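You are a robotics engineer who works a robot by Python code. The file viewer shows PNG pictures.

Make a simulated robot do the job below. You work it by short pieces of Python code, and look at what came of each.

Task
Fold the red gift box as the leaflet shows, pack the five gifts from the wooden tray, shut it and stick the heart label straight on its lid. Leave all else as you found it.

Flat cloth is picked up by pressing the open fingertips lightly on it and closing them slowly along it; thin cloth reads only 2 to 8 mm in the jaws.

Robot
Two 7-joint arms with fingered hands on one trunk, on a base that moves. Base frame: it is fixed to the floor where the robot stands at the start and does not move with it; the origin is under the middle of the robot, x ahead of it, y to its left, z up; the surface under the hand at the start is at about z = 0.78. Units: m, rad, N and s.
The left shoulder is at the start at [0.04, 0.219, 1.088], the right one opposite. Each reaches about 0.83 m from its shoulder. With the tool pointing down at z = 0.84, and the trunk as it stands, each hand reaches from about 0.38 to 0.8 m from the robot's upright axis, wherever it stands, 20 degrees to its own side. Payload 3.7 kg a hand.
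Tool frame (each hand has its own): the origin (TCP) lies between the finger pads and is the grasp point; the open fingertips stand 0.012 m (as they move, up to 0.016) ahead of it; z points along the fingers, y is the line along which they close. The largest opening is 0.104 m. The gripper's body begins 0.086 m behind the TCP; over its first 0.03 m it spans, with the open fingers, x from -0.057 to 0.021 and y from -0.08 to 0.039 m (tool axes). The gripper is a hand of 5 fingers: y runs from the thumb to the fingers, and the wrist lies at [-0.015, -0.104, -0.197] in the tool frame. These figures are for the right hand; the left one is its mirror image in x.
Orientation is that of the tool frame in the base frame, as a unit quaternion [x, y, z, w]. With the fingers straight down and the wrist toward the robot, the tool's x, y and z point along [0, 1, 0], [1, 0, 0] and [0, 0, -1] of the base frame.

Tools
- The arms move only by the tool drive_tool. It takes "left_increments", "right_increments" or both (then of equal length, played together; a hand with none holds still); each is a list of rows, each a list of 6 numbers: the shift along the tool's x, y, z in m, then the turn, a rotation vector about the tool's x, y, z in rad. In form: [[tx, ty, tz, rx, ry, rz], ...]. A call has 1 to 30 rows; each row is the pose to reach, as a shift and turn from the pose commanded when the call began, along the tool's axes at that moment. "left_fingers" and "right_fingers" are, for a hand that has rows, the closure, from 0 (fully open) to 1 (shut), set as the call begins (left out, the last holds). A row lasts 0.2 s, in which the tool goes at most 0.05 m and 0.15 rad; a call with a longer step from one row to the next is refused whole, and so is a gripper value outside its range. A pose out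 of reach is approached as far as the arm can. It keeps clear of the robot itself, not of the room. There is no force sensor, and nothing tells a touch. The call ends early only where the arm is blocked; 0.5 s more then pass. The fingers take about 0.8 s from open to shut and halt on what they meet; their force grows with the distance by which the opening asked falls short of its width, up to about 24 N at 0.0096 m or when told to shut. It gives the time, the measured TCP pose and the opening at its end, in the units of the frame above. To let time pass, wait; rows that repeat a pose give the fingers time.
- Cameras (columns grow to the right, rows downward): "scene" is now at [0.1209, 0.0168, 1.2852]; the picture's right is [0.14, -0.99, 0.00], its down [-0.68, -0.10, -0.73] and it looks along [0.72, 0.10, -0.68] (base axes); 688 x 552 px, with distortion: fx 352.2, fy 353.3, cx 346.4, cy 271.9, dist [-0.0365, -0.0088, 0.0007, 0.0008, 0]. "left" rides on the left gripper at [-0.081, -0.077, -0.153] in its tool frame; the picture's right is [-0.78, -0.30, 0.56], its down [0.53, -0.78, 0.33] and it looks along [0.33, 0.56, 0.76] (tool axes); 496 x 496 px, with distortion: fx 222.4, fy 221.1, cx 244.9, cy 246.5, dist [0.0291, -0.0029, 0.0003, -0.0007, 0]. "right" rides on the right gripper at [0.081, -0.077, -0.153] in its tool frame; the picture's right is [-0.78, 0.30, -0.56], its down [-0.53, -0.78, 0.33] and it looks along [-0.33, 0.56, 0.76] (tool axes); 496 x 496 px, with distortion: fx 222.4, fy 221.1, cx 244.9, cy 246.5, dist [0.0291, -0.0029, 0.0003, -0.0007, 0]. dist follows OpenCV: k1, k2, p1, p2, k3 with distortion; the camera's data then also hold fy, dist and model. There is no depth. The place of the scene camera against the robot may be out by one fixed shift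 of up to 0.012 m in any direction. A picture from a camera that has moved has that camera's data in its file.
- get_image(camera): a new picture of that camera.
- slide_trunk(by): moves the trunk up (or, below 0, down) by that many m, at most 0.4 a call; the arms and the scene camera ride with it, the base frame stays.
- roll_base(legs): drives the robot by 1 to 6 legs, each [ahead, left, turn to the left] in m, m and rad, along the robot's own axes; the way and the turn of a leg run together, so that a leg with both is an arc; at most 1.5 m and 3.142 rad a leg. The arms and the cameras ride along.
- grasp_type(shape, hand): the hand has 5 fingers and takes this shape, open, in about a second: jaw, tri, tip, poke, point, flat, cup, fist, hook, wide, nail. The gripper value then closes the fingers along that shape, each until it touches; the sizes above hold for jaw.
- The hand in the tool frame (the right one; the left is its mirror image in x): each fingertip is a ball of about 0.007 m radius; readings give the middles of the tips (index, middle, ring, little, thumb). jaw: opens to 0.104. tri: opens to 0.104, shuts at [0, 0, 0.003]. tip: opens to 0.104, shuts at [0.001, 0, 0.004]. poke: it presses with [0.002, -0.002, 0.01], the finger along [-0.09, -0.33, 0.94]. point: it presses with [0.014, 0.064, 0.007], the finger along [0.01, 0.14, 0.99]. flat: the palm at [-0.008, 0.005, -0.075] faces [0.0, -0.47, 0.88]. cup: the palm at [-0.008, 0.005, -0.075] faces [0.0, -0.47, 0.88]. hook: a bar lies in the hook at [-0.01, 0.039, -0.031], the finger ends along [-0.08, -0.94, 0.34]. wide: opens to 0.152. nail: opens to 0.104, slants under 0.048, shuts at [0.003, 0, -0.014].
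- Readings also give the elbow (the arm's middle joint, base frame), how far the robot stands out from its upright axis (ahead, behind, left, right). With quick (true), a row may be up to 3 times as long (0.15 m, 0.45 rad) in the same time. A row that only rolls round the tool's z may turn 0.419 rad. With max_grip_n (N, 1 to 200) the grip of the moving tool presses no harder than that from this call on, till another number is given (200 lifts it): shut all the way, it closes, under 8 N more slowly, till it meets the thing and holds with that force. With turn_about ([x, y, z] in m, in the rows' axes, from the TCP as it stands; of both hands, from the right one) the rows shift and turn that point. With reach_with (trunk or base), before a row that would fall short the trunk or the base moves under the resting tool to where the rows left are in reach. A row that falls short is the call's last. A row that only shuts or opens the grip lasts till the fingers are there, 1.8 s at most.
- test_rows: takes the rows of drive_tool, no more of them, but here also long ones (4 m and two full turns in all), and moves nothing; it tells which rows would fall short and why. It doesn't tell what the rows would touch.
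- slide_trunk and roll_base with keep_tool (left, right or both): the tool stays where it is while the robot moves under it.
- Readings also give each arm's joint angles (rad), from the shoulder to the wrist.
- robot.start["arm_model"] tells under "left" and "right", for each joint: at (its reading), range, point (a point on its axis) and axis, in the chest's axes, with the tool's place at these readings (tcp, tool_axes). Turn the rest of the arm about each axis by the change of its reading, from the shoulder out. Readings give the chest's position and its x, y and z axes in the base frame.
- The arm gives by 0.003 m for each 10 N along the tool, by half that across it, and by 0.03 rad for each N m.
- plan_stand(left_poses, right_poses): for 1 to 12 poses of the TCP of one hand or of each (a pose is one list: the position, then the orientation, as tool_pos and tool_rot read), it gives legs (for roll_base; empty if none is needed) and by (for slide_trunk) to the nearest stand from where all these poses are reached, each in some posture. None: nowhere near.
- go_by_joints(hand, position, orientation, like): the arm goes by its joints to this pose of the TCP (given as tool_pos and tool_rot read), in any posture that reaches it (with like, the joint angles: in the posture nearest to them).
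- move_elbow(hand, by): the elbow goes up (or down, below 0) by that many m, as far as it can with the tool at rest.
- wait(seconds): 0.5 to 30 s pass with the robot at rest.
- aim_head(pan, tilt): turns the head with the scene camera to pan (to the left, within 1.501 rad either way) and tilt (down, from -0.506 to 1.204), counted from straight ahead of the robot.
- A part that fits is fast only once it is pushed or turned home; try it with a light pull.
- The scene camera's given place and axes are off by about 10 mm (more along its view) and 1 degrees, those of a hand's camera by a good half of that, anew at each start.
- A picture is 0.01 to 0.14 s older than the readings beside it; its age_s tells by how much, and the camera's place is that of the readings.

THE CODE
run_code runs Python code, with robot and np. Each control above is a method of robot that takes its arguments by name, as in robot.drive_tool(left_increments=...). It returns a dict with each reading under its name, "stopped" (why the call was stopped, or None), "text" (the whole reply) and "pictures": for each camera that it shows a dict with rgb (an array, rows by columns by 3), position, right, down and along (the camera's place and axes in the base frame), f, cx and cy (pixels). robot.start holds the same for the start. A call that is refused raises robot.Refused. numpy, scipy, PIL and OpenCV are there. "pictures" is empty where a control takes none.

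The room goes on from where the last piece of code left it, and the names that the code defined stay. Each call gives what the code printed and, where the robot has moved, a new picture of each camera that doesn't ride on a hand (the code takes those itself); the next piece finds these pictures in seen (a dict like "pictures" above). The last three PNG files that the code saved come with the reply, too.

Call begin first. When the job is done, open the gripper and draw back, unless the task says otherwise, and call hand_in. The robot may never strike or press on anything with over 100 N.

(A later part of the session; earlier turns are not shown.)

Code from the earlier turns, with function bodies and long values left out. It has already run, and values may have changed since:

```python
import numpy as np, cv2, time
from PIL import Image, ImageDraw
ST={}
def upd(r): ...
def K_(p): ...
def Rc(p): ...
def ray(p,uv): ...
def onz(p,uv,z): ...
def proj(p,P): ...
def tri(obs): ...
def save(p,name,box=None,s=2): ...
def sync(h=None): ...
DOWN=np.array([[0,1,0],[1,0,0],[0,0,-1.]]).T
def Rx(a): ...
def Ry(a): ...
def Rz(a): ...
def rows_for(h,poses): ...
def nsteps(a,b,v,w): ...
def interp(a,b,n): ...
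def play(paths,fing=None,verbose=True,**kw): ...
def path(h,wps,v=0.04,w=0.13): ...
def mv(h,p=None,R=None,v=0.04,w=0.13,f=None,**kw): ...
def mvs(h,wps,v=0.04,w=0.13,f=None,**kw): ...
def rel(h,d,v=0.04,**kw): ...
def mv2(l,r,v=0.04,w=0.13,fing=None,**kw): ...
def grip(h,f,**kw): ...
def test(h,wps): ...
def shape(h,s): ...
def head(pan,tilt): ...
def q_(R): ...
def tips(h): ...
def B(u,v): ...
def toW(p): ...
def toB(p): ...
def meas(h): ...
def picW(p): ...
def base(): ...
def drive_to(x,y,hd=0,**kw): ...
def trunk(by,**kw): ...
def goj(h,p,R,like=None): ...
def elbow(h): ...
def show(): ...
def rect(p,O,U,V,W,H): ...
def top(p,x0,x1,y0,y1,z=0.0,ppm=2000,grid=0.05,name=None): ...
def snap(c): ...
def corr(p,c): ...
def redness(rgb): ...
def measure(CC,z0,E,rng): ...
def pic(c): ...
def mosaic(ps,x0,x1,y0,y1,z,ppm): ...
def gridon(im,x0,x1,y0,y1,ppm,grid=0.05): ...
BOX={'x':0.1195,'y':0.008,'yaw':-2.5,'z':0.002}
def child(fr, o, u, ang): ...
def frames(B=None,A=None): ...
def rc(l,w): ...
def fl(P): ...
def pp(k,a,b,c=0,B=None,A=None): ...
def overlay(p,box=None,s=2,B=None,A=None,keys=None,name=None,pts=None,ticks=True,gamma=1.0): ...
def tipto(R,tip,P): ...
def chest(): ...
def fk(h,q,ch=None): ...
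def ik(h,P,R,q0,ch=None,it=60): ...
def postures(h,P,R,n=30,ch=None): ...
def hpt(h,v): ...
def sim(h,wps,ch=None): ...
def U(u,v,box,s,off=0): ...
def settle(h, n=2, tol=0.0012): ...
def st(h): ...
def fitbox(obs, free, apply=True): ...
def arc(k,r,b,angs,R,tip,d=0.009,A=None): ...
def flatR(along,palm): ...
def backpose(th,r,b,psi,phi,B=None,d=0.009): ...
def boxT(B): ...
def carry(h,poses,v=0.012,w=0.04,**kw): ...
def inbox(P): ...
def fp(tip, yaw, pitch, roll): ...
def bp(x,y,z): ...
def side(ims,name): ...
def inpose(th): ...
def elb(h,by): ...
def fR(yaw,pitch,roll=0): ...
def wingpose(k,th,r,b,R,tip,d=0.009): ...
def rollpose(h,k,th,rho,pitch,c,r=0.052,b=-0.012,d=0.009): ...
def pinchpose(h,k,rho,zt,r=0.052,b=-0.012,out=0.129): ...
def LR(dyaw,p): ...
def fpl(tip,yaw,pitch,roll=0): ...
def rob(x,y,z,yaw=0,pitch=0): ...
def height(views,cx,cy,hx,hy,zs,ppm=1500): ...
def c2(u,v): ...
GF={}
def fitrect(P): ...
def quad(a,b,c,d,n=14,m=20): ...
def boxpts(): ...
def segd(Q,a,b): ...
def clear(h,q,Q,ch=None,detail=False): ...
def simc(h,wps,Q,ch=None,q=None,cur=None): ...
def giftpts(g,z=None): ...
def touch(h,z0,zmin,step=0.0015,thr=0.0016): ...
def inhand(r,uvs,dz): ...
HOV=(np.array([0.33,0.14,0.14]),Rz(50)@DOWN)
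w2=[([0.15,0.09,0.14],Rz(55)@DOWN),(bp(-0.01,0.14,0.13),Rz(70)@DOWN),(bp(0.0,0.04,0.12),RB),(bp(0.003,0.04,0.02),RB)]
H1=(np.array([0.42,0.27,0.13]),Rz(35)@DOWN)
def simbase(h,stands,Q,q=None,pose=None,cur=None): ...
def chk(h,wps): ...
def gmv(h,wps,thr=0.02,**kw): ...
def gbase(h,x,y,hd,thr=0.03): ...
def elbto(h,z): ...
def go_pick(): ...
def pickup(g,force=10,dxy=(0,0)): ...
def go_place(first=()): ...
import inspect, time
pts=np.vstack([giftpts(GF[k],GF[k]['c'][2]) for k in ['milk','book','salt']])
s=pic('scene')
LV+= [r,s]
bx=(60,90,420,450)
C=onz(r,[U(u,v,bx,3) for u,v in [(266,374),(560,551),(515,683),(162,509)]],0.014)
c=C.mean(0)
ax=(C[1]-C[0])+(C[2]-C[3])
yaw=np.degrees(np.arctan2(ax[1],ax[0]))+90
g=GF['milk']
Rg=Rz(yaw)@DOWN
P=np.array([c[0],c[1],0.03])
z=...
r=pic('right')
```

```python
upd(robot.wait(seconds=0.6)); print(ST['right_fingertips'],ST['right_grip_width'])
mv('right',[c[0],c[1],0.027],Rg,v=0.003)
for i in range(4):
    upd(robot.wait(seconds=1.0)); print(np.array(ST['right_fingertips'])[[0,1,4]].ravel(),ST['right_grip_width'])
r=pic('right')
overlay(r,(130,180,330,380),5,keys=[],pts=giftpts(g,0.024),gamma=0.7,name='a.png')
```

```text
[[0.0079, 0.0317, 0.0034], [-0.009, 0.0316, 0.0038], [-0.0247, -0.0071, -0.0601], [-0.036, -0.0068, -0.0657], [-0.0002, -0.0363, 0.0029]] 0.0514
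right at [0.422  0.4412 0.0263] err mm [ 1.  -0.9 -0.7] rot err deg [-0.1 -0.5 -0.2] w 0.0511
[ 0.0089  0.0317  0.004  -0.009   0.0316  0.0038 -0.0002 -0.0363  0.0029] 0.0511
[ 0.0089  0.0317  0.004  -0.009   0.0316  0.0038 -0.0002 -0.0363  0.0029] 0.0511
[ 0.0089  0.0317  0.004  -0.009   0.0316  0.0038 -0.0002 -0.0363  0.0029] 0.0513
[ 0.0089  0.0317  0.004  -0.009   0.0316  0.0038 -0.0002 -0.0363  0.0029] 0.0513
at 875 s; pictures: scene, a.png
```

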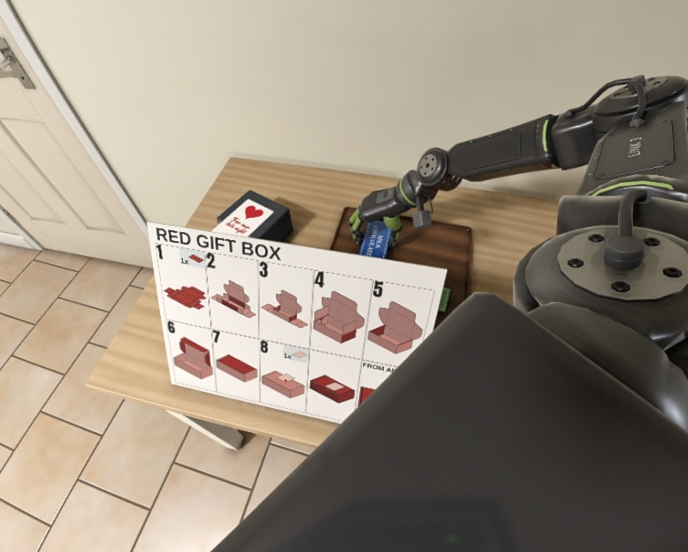

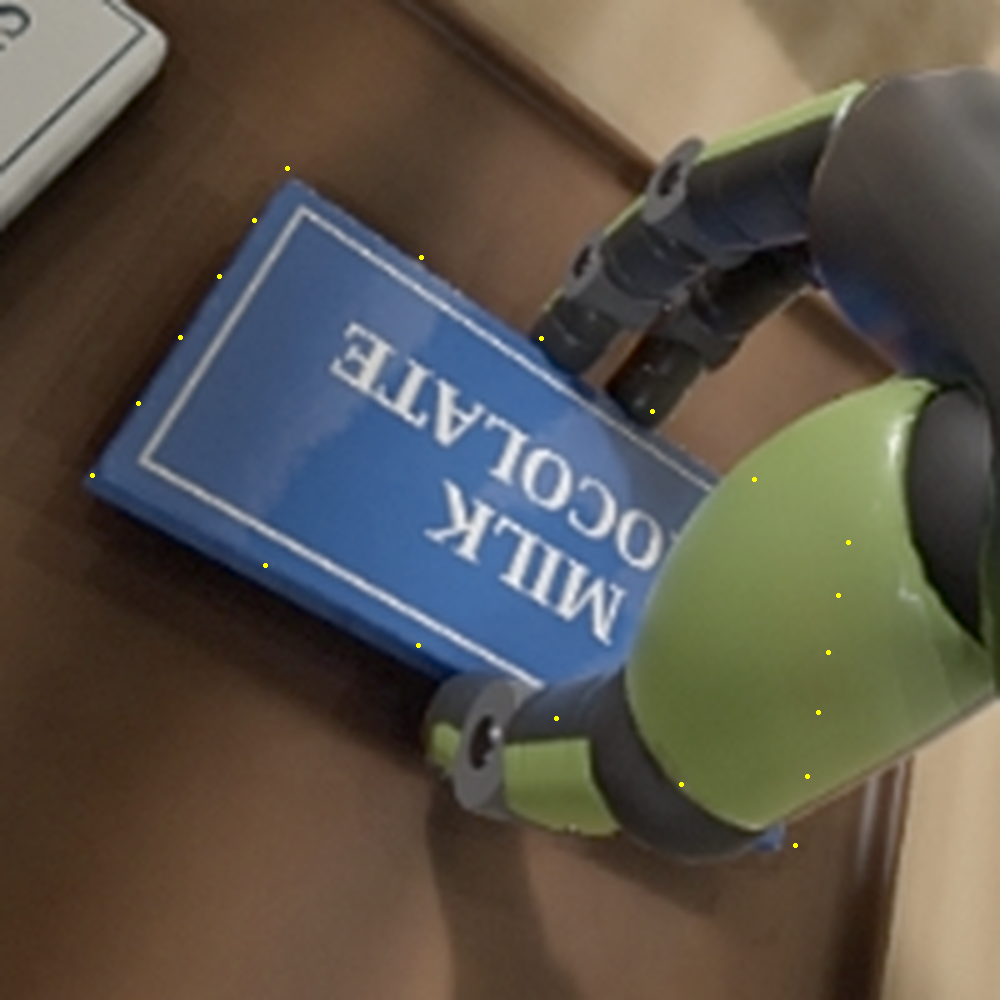

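```python
def blob(r,col):
    im=r['rgb'].astype(int); R_,G_,B_=im[...,0],im[...,1],im[...,2]
    m={'blue':(B_>R_+25)&(B_>G_+10),'green':(G_>R_+15)&(G_>B_+15)&(G_<130)}[col]
    m=m[190:340,120:250]
    ys,xs=np.nonzero(m); return np.round([xs.mean()+120,ys.mean()+190,len(xs)],1) if len(xs) else None
print(blob(r,'blue'))
mv('right',[c[0],c[1],0.035],Rg,v=0.006,verbose=False); print(blob(pic('right'),'blue'),ST['right_grip_width'])
mv('right',[c[0]+0.01,c[1]-0.02,0.035],Rz(yaw-6)@DOWN,v=0.025,w=0.08,verbose=False); print(blob(pic('right'),'blue'),ST['right_grip_width'])
mv('right',[c[0],c[1],0.035],Rg,v=0.025,w=0.08,verbose=False); print(blob(pic('right'),'blue'),ST['right_grip_width'])
mv('right',[c[0],c[1],0.05],Rg,v=0.025,w=0.08,verbose=False); print(blob(pic('right'),'blue'),ST['right_grip_width'])
mv('right',[c[0],c[1],0.035],Rg,v=0.025,w=0.08,verbose=False); r=pic('right'); print(blob(r,'blue'),ST['right_grip_width'])
overlay(r,(130,180,330,380),5,keys=[],pts=giftpts(g,0.033),gamma=0.7,name='a.png')
```

```text
[ 205.7  270.9 5938. ]
[ 205.5  271.  6026. ] 0.0513
[ 204.5  270.2 6185. ] 0.0513
[ 205.   271.6 6117. ] 0.0512
[ 204.2  270.9 6272. ] 0.0507
[ 204.9  270.6 6109. ] 0.0513
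at 880 s; pictures: scene, a.png
```

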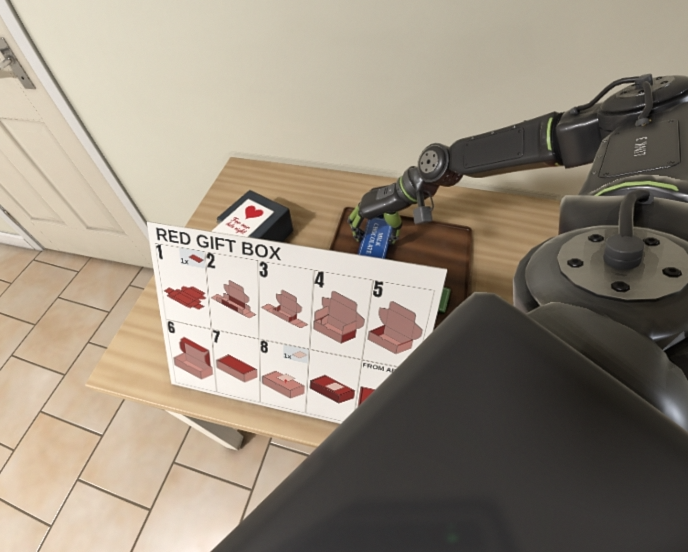

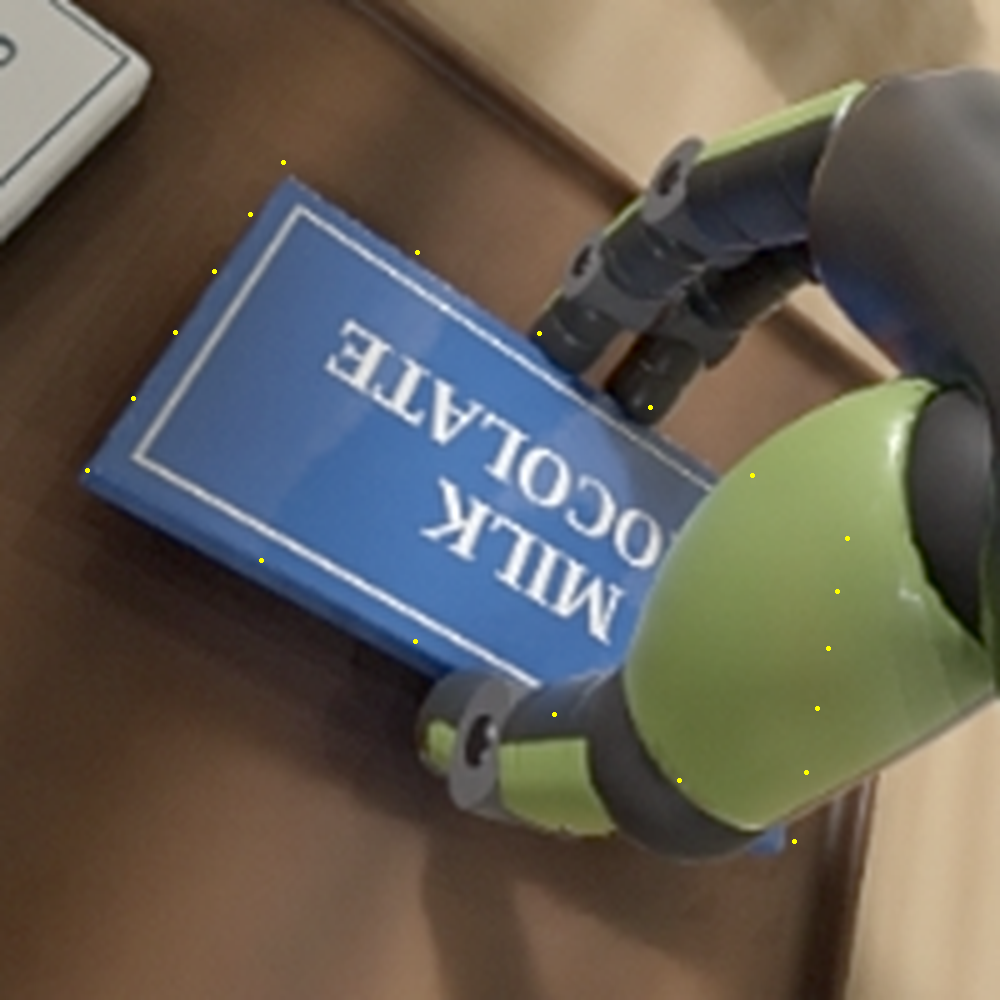

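```python
bx=(130,180,330,380)
print(inhand(r,[U(291,175,bx,5),U(80,478,bx,5),U(440,660,bx,5),U(700,462,bx,5),U(783,850,bx,5)],-0.003))
def held(w0,tol=0.003):
    if abs(ST['right_grip_width']-w0)>tol: raise RuntimeError('grip changed %.4f'%ST['right_grip_width'])
def go_place2(first,w0):
    gmv('right',list(first)+[H1],v=0.02,w=0.07); held(w0); elbto('right',0.46); held(w0)
    gbase('right',-0.2,0.33,42); held(w0); elbto('right',0.44); gbase('right',-0.25,0.2,42); held(w0); elbto('right',0.42)
    gmv('right',[HOV],v=0.02,w=0.07); held(w0); elbto('right',0.43)
    gbase('right',-0.36,0.02,25); held(w0); head(-0.65,0.85); print('w',ST['right_grip_width'])
go_place2([([0.42,0.42,0.08],Rz(80)@DOWN)],0.0512)
RB=Rz(BOX['yaw']+90)@DOWN
gmv('right',[w2[0],w2[1],(bp(-0.008,0.04,0.11),RB)],v=0.02,w=0.07); held(0.0512); settle('right')
r=pic('right'); s=pic('scene'); print(blob(r,'blue'))
side([overlay(r,(60,90,420,450),2.5,gamma=0.7),overlay(s,(200,130,520,450),3,gamma=0.7)],'a.png')
```

```text
[[ 0.0649  0.031   0.0025]
 [ 0.067  -0.0285  0.0027]
 [ 0.0094 -0.0278  0.003 ]
 [-0.0258  0.0282  0.0031]
 [-0.0626 -0.0291  0.0034]]
base [-0.1968  0.3281 42.3378] None
base [-0.2465  0.2041 42.2232] None
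base [-0.3632  0.0224 25.1491] None
w 0.0514
[ 203.3  270.5 6115. ]
at 909 s; pictures: scene, a.png
```

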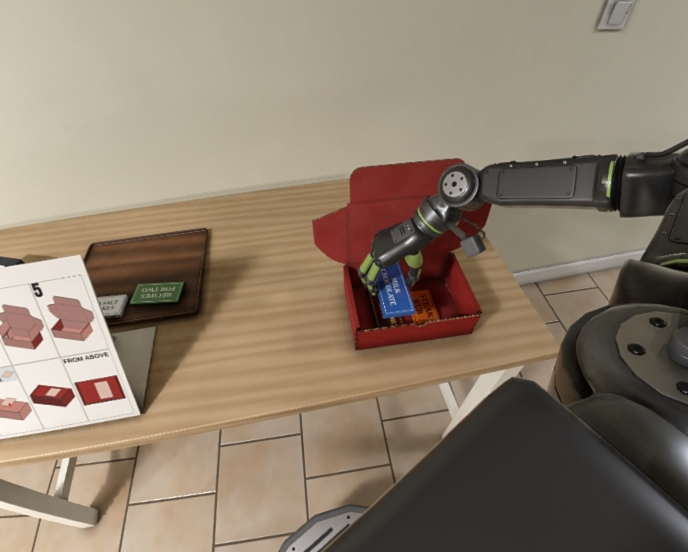

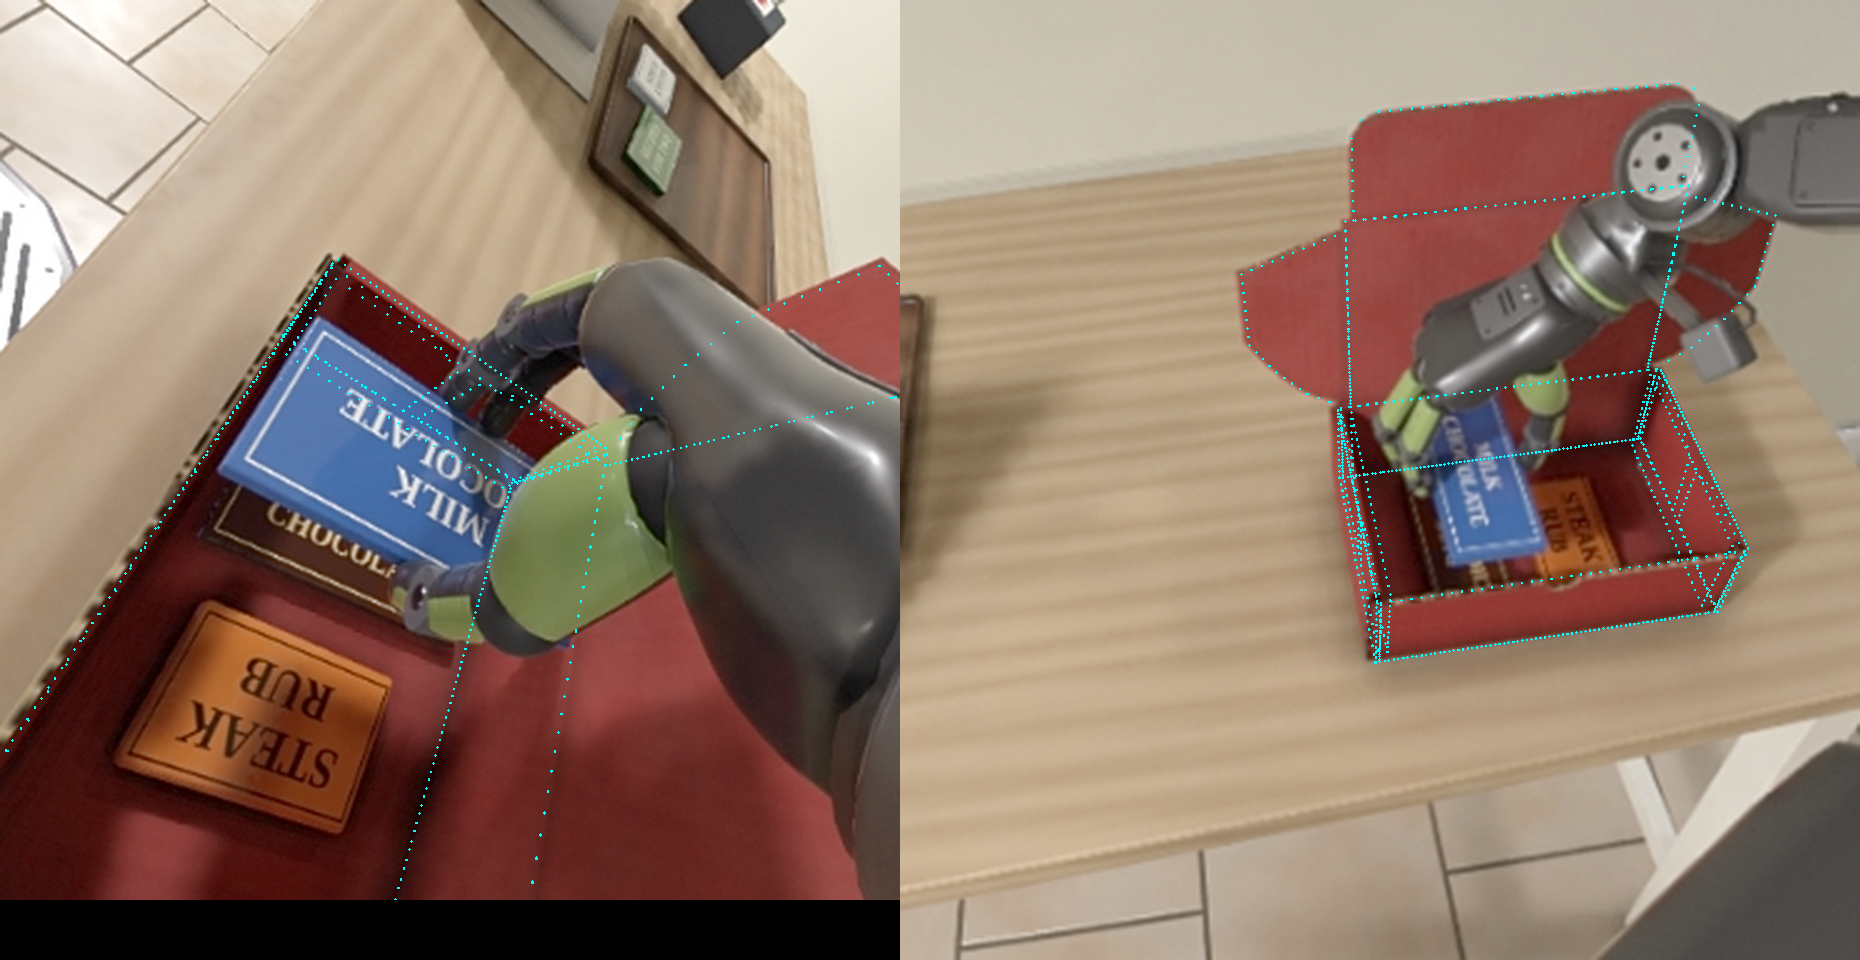

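```python
bx=(60,90,420,450)
print(inbox(onz(r,[U(196,540,bx,2.5),U(450,652,bx,2.5)],0.012)))
print(inbox(onz(r,[U(u,v,bx,2.5) for u,v in [(205,600),(392,680),(342,830),(115,758)]],0.014)))
mv('right',bp(0.0,0.04,0.10),RB,v=0.015)
mv('right',bp(0.002,0.04,0.05),RB,v=0.015); held(0.0512)
mv('right',bp(0.005,0.04,0.032),RB,v=0.008); held(0.0512)
r=pic('right'); s=pic('scene'); print(blob(r,'blue'))
side([overlay(r,(60,90,420,450),2.5,gamma=0.7),overlay(s,(200,130,520,450),3,gamma=0.7)],'a.png')
```

```text
Traceback (most recent call last):
  File "code111", line 2, in <module>
    print(inbox(onz(r,[U(196,540,bx,2.5),U(450,652,bx,2.5)],0.012)))
          ~~~~~^^^^^^^^^^^^^^^^^^^^^^^^^^^^^^^^^^^^^^^^^^^^^^^^^^^^
  File "code31", line 4, in inbox
    def inbox(P): o,Rb=boxT(BOX); return Rb.T@(np.array(P)-o)
                                         ~~~~^^~~~~~~~~~~~~~~
ValueError: matmul: Input operand 1 has a mismatch in its core dimension 0, with gufunc signature (n?,k),(k,m?)->(n?,m?) (size 2 is different from 3)
at 909 s; pictures: none, as the robot has not moved
```

```python
def inbox(P):
    o,Rb=boxT(BOX); return (np.array(P)-o)@Rb
print(inbox(onz(r,[U(196,540,bx,2.5),U(450,652,bx,2.5)],0.012)))
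print(inbox(onz(r,[U(u,v,bx,2.5) for u,v in [(205,600),(392,680),(342,830),(115,758)]],0.014)))
mv('right',bp(0.0,0.04,0.10),RB,v=0.015)
mv('right',bp(0.002,0.04,0.05),RB,v=0.015); held(0.0512)
mv('right',bp(0.005,0.04,0.032),RB,v=0.008); held(0.0512)
r=pic('right'); s=pic('scene'); print(blob(r,'blue'))
side([overlay(r,(60,90,420,450),2.5,gamma=0.7),overlay(s,(200,130,520,450),3,gamma=0.7)],'a.png')
```

```text
[[-0.0636  0.01    0.01  ]
 [ 0.0644  0.0124  0.01  ]]
[[-0.049  -0.0086  0.012 ]
 [ 0.0389 -0.0085  0.012 ]
 [ 0.0396 -0.0618  0.012 ]
 [-0.0489 -0.0615  0.012 ]]
right at [ 0.1471 -0.163   0.0999] err mm [-2.1  1.1 -0.1] rot err deg [-0.1  0.2 -0. ] w 0.0514
right at [ 0.1483 -0.164   0.0494] err mm [-2.9  0.2 -0.6] rot err deg [-0.1  0.2 -0.1] w 0.0514
right at [ 0.1508 -0.1637  0.0319] err mm [-3.4  0.8 -0.1] rot err deg [-0.1  0.2 -0.1] w 0.0514
[ 205.7  272.5 5617. ]
at 911 s; pictures: scene, a.png
```

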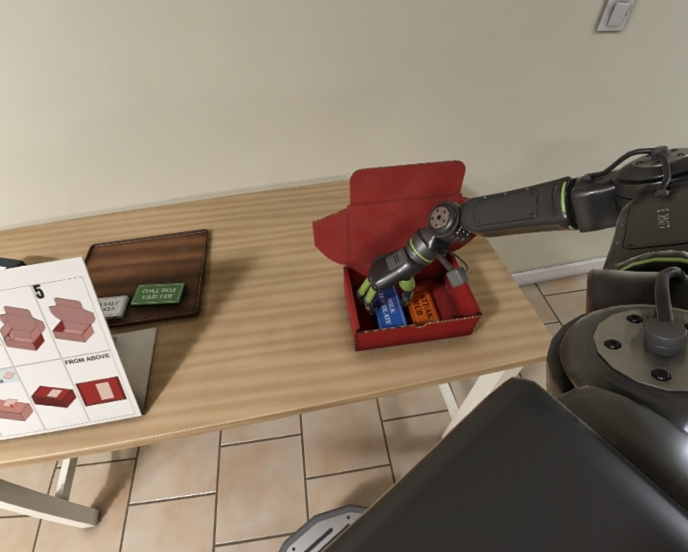

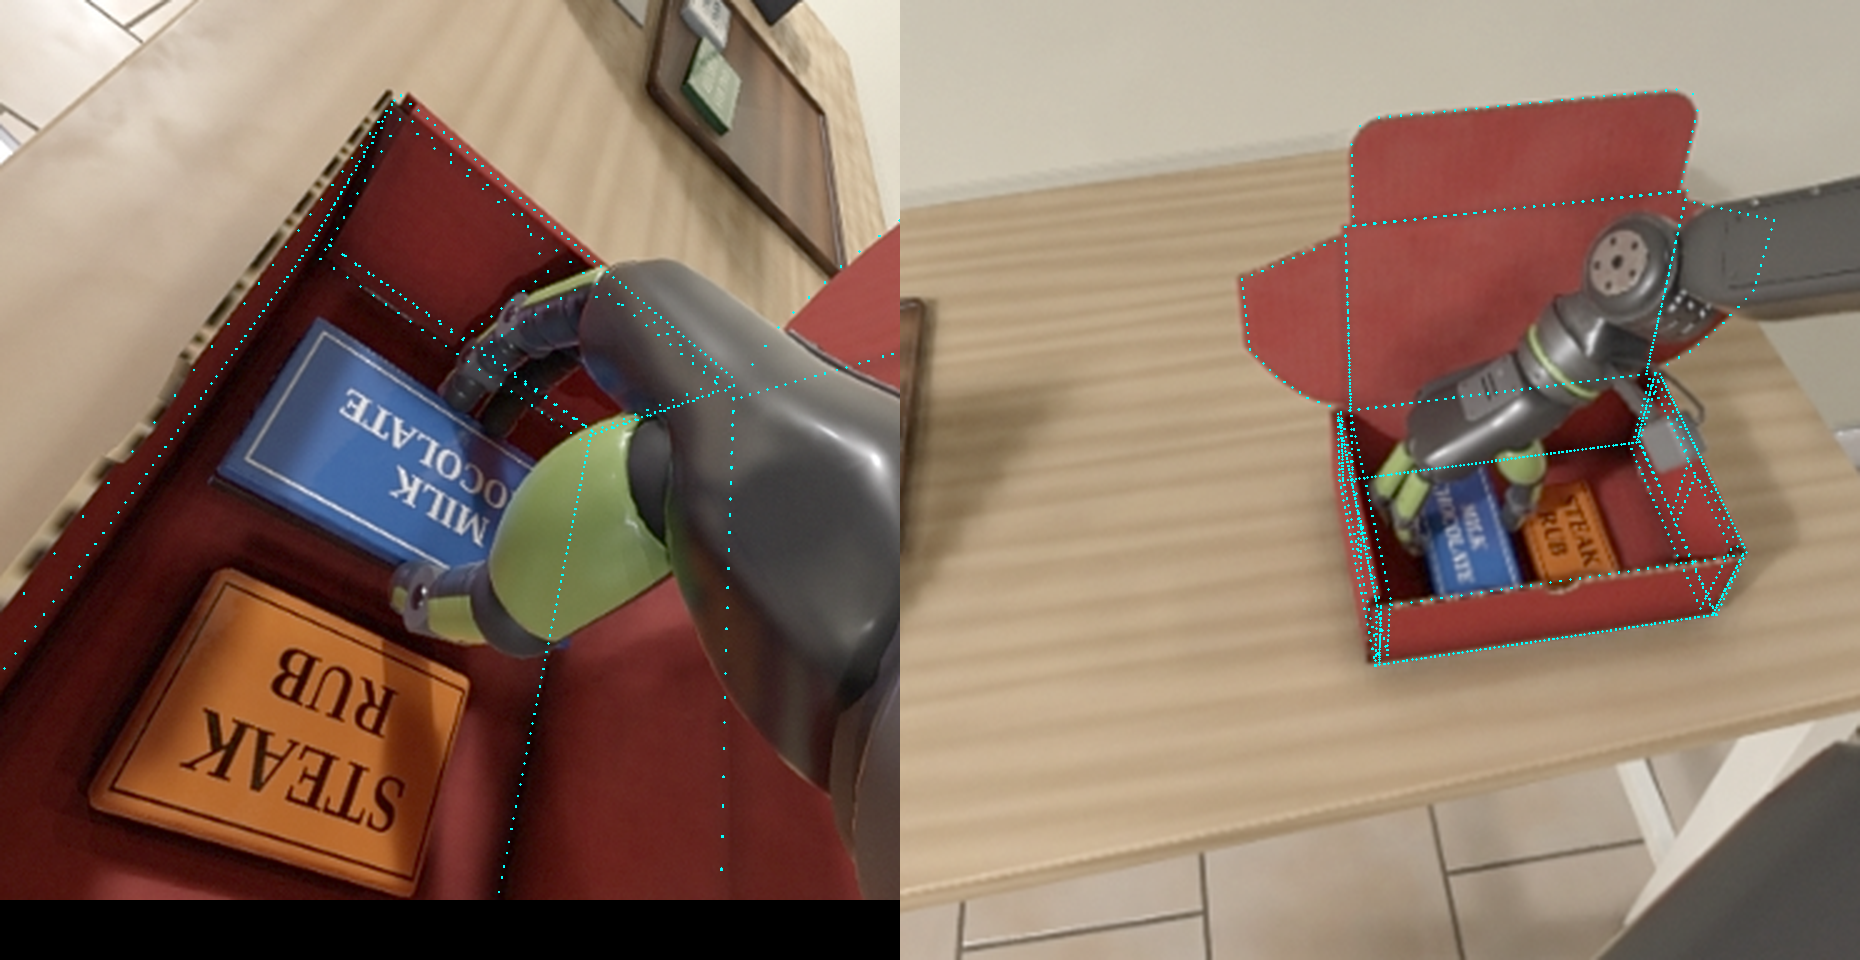

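```python
mv('right',bp(0.008,0.04,0.028),RB,v=0.004)
mv('right',bp(0.008,0.04,0.0215),RB,v=0.003)
grip('right',0.36); upd(robot.wait(seconds=0.5)); print(ST['right_grip_width'])
mv('right',bp(0.004,0.04,0.05),RB,v=0.01)
r=pic('right')
mv('right',bp(-0.006,0.04,0.11),RB,v=0.02)
r2=pic('right');s=pic('scene')
side([overlay(r,(60,90,420,450),2.5,gamma=0.7),overlay(s,(200,130,520,450),3,gamma=0.7)],'a.png')
```

```text
right at [ 0.1543 -0.1646  0.0272] err mm [-2.9  0.1 -0.8] rot err deg [-0.1  0.2 -0.1] w 0.0514
right at [ 0.1541 -0.1649  0.0232] err mm [-3.1 -0.2  1.7] rot err deg [ 0.   0.1 -0.1] w 0.0516
right at [ 0.1542 -0.1656  0.0213] err mm [-2.9 -1.  -0.2] rot err deg [-0.2  0.2 -0. ] w 0.0667
0.0666
right at [ 0.1511 -0.1646  0.0492] err mm [-2.1 -0.2 -0.8] rot err deg [-0.2  0.  -0. ] w 0.0666
right at [ 0.1414 -0.1636  0.1104] err mm [-1.9  0.1  0.4] rot err deg [-0.2  0.  -0. ] w 0.0666
at 917 s; pictures: scene, a.png
```

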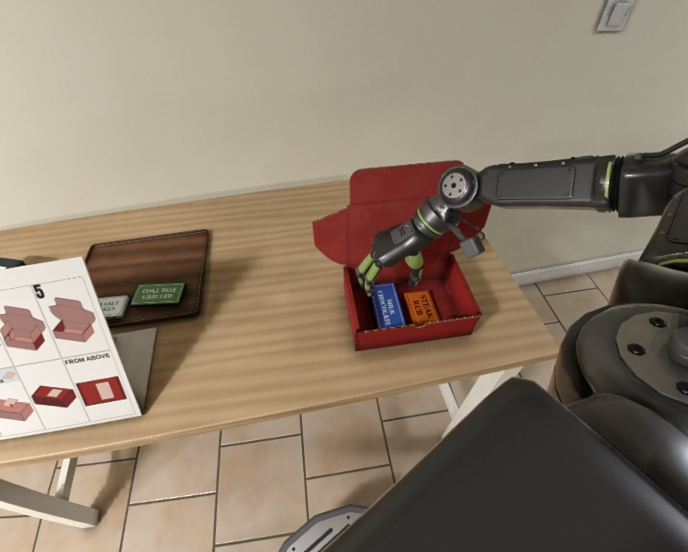

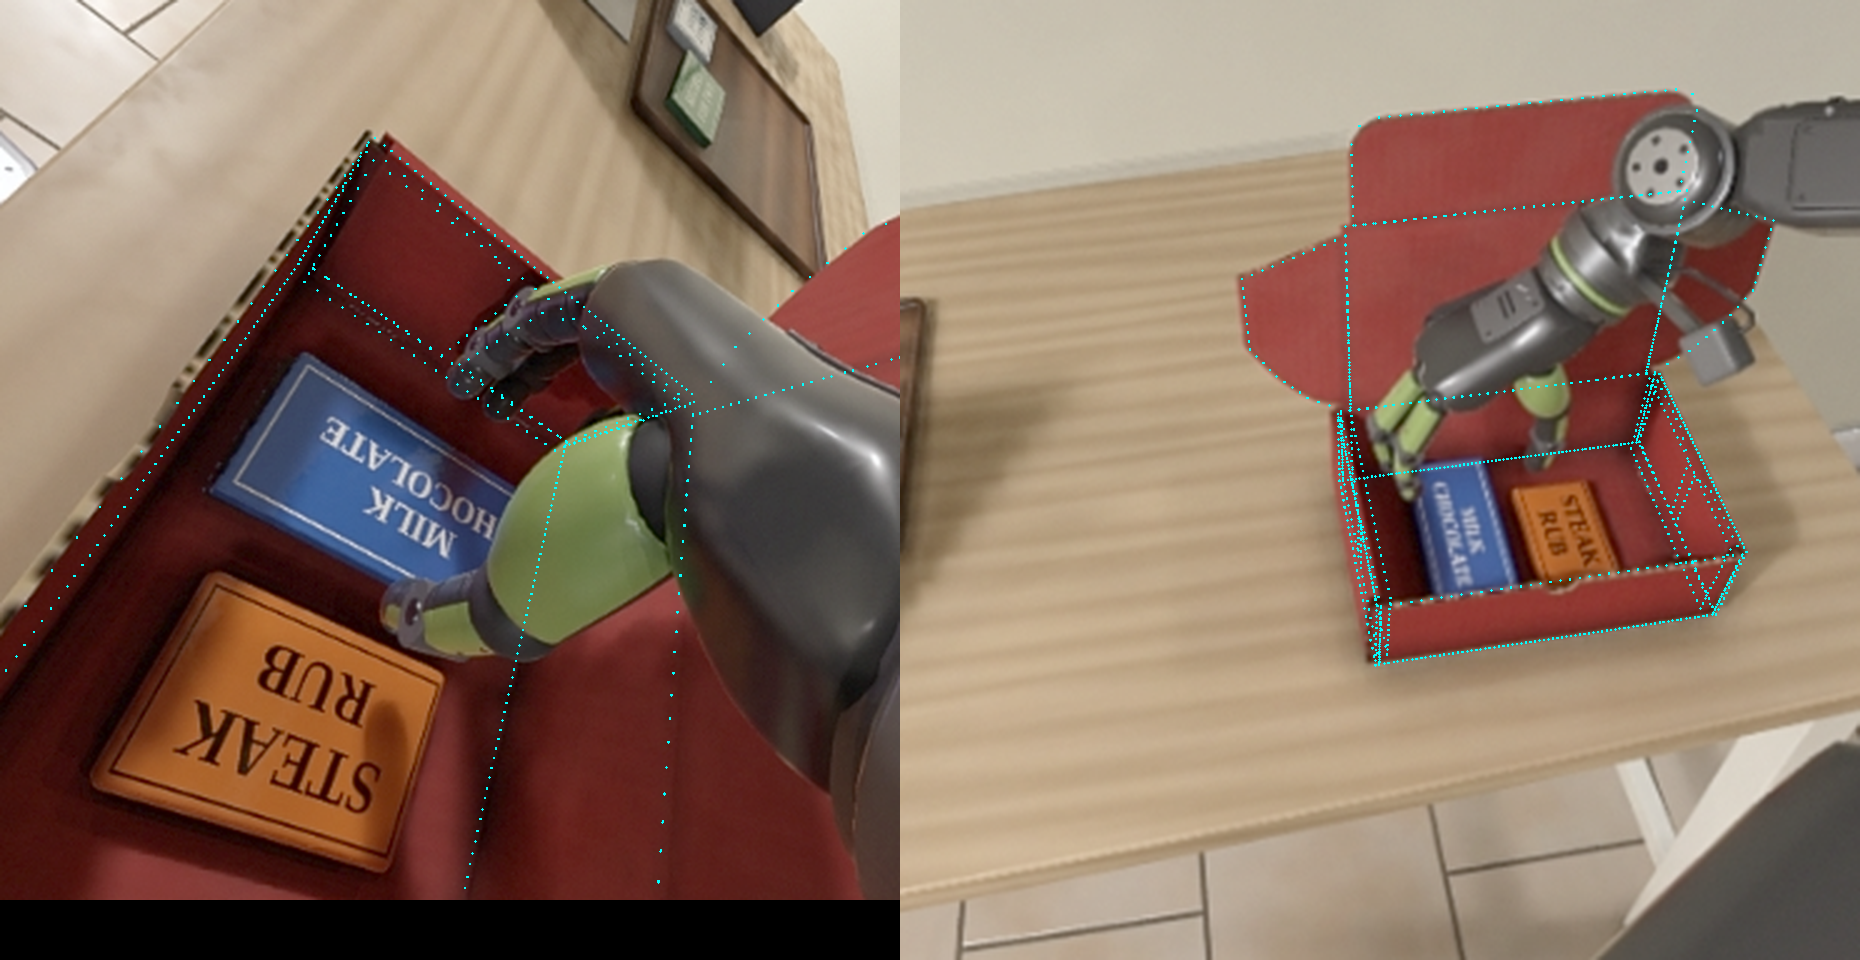

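```python
go_pick()
g=GF['book']; c=g['c']; Rg=Rz(g['yaw']+180)@DOWN
wpb=[([0.42,0.30,0.11],Rz(70)@DOWN),([0.39,0.32,0.10],Rz(110)@DOWN),([0.345,0.33,0.08],Rz(150)@DOWN),([c[0]+0.004,c[1],0.06],Rg),([c[0],c[1],0.04],Rg)]
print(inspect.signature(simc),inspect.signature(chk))
try:
    print(chk('right',wpb))
except Exception as e: print('err',e)
show()
```

```text
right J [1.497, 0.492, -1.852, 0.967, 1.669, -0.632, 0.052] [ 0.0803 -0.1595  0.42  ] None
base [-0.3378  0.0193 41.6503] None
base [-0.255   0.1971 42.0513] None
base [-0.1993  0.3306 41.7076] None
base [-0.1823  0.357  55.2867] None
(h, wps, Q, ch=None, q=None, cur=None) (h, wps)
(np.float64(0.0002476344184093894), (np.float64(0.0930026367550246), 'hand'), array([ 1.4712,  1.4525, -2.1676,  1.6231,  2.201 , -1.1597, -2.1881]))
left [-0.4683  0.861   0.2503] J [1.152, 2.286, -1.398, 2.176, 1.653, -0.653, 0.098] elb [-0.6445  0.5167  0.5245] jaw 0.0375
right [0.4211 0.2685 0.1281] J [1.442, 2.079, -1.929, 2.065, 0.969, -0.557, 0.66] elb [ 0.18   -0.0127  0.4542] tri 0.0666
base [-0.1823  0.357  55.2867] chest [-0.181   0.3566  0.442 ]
at 939 s; pictures: scene
```

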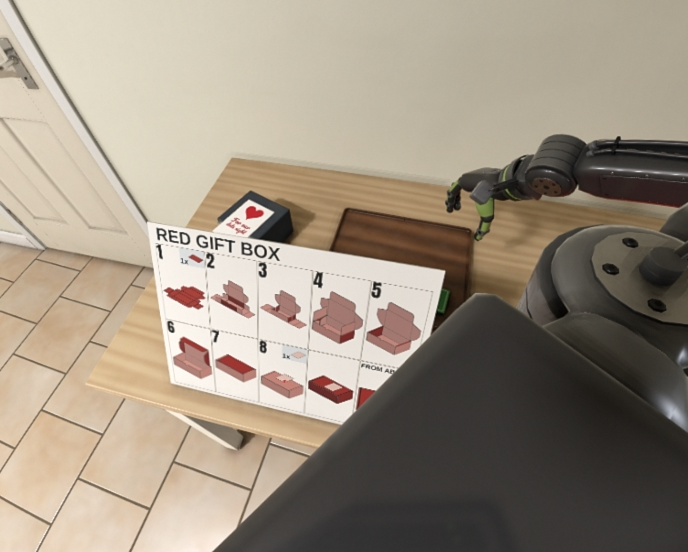

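```python
grip('right',0.31)
gmv('right',wpb); settle('right'); show()
r=pic('right'); s=pic('scene')
pts=np.vstack([giftpts(GF[k],GF[k]['c'][2]) for k in ['book','salt']])
side([overlay(r,(60,90,420,450),2.7,keys=[],pts=np.vstack([pts,tips('right')]),gamma=0.7),Image.fromarray(s['rgb']).crop((300,100,620,400)).resize((960,900),Image.LANCZOS)],'a.png')
```

```text
right at [0.4196 0.2707 0.1279] err mm [-1.6  2.2 -0.3] rot err deg [-0.   0.2 -0. ] w 0.0709
left [-0.4679  0.8608  0.2511] J [1.152, 2.286, -1.398, 2.176, 1.653, -0.653, 0.098] elb [-0.6445  0.5167  0.5245] jaw 0.0375
right [0.3139 0.3286 0.0408] J [1.398, 1.468, -2.086, 1.628, 2.189, -1.159, -2.189] elb [0.3067 0.1246 0.4231] tri 0.0709
base [-0.1823  0.357  55.2867] chest [-0.1799  0.3576  0.4431]
at 947 s; pictures: scene, a.png
```

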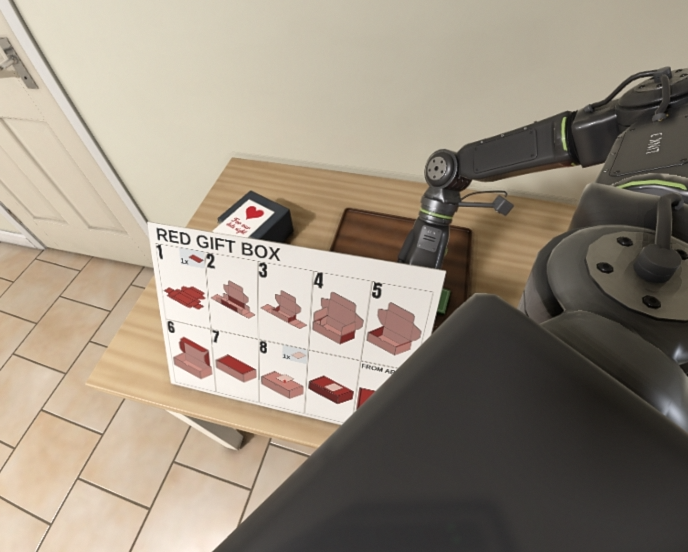

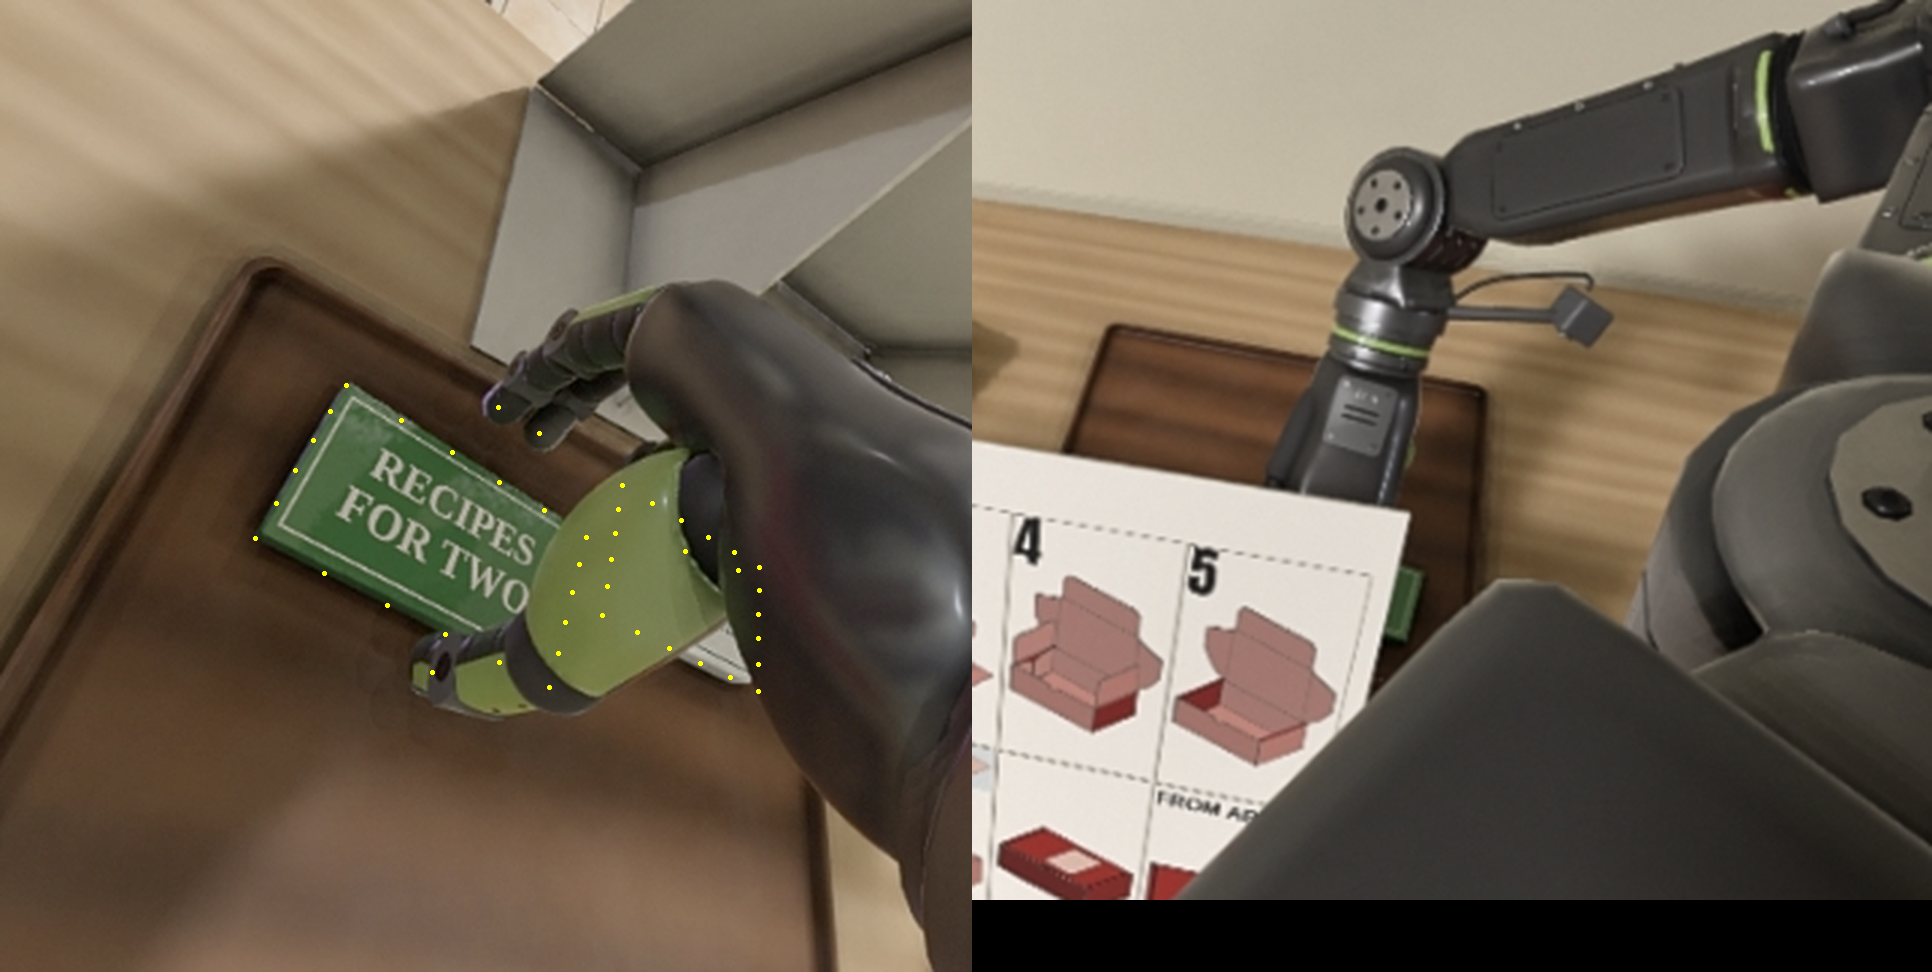

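```python
def pickup2(c,Rg,force=12,zc=0.014):
    for z in [0.026,0.019,0.016,zc]:
        mv('right',[c[0],c[1],z],Rg,v=0.005)
    print(tips('right')[[0,1,4]])
    if meas('right')[0][2]>0.0185: raise RuntimeError('too high')
    grip('right',1,max_grip_n=force); ws=[ST['right_grip_width']]
    for i in range(4):
        upd(robot.wait(seconds=0.6)); ws.append(ST['right_grip_width'])
        if i>=1 and abs(ws[-1]-ws[-2])<0.0007: break
    print(ws,np.array(ST['right_fingertips'])[[0,1,4]].ravel())
    r0=pic('right')
    mv('right',[c[0],c[1],0.027],Rg,v=0.003); upd(robot.wait(seconds=1.0)); print(ST['right_grip_width'],np.array(ST['right_fingertips'])[[0,1,4]].ravel())
    r1=pic('right')
    side([overlay(x,(130,180,330,380),4.5,keys=[],gamma=0.7) for x in (r0,r1)],'a.png'); return r0,r1
r0,r1=pickup2(c,Rg)
print(blob(r0,'green'),blob(r1,'green'))
```

```text
right at [0.3122 0.3301 0.0266] err mm [-0.8  0.7  0.6] rot err deg [-0.1 -0.6 -0.2] w 0.0709
right at [0.3129 0.3306 0.0193] err mm [-0.1  1.1  0.3] rot err deg [-0.1 -0.6 -0.2] w 0.0709
right at [0.3117 0.329  0.0172] err mm [-1.3 -0.4  1.2] rot err deg [-0.  -0.4 -0.2] w 0.0708
right at [0.3121 0.3297 0.0154] err mm [-0.9  0.3  1.4] rot err deg [ 0.2  0.1 -0.2] w 0.0706
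[[0.2692 0.3279 0.0116]
 [0.2721 0.3458 0.0123]
 [0.3561 0.3222 0.0129]]
right at [0.3113 0.3302 0.017 ] err mm [-1.7  0.8  3. ] rot err deg [ 0.1  0.2 -0.2] w 0.0581
[0.0581, 0.0533, 0.0525, 0.0525] [ 0.0085  0.0344  0.0041 -0.0083  0.0333  0.003   0.     -0.034   0.0031]
right at [0.313  0.3297 0.0257] err mm [-0.1  0.3 -1.3] rot err deg [ 0.1 -0.4 -0.2] w 0.0521
0.0526 [ 0.0085  0.0344  0.0041 -0.0083  0.0333  0.003   0.0002 -0.0341  0.0029]
[ 209.8  271.3 3677. ] [ 209.2  270.9 3932. ]
at 955 s; pictures: scene, a.png
```

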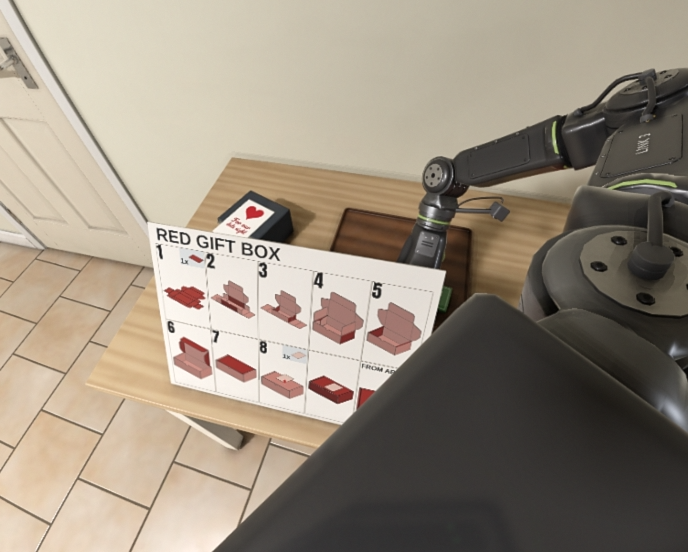

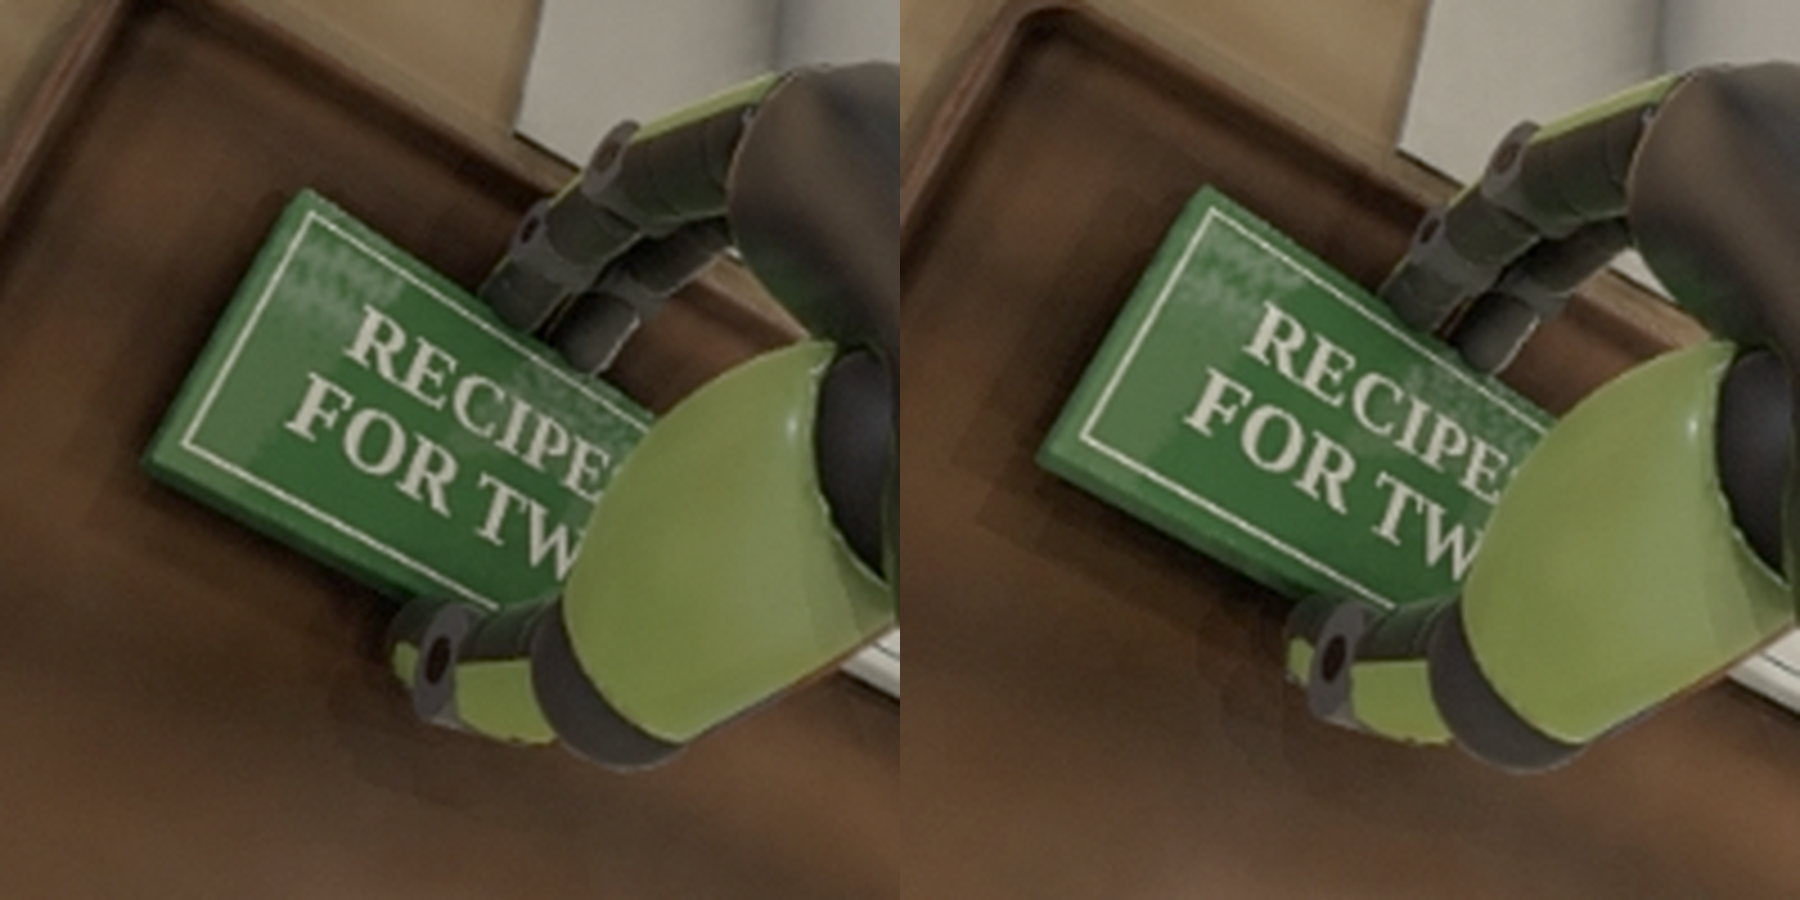

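```python
bx=(130,180,330,380)
print(inhand(r1,[U(1205,184,bx,4.5,900),U(1036,455,bx,4.5,900),U(1290,588,bx,4.5,900),U(1552,415,bx,4.5,900)],-0.0025))
W0=0.0525
mv('right',[c[0]+0.004,c[1],0.045],Rg,v=0.008); held(W0); print(blob(pic('right'),'green'))
go_place2([wpb[3],wpb[2],wpb[1],wpb[0]],W0)
gmv('right',[w2[0],w2[1],(bp(-0.006,0.04,0.11),RB)],v=0.02,w=0.07); held(W0); settle('right')
mv('right',bp(0.004,0.04,0.09),RB,v=0.015)
mv('right',bp(0.008,0.04,0.05),RB,v=0.015); held(W0)
r=pic('right'); s=pic('scene'); print(blob(r,'green'))
side([overlay(r,(60,90,420,450),2.5,gamma=0.7),overlay(s,(200,130,520,450),3,gamma=0.7)],'a.png')
```

```text
[[ 0.0555  0.0298  0.0022]
 [ 0.0566 -0.0289  0.0025]
 [ 0.0101 -0.0288  0.0026]
 [-0.0313  0.0299  0.0024]]
right at [0.3164 0.3292 0.0462] err mm [-0.7 -0.2  1.2] rot err deg [ 0.1 -0.4 -0.3] w 0.0524
[ 208.8  272.8 3761. ]
right J [1.384, 2.077, -1.888, 2.079, 0.951, -0.536, 0.703] [ 0.1792 -0.0088  0.4604] None
base [-0.1997  0.331  41.7076] None
base [-0.2453  0.2034 41.8221] None
base [-0.3659  0.0137 24.6907] None
w 0.0524
right at [ 0.1518 -0.164   0.0894] err mm [-1.4  0.4 -0.6] rot err deg [ 0.  -0.4  0.4] w 0.0524
right at [ 0.1575 -0.1636  0.0484] err mm [ 0.3  1.  -1.6] rot err deg [ 0.  -0.4  0.4] w 0.0524
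[ 209.9  273.1 4117. ]
at 992 s; pictures: scene, a.png
```

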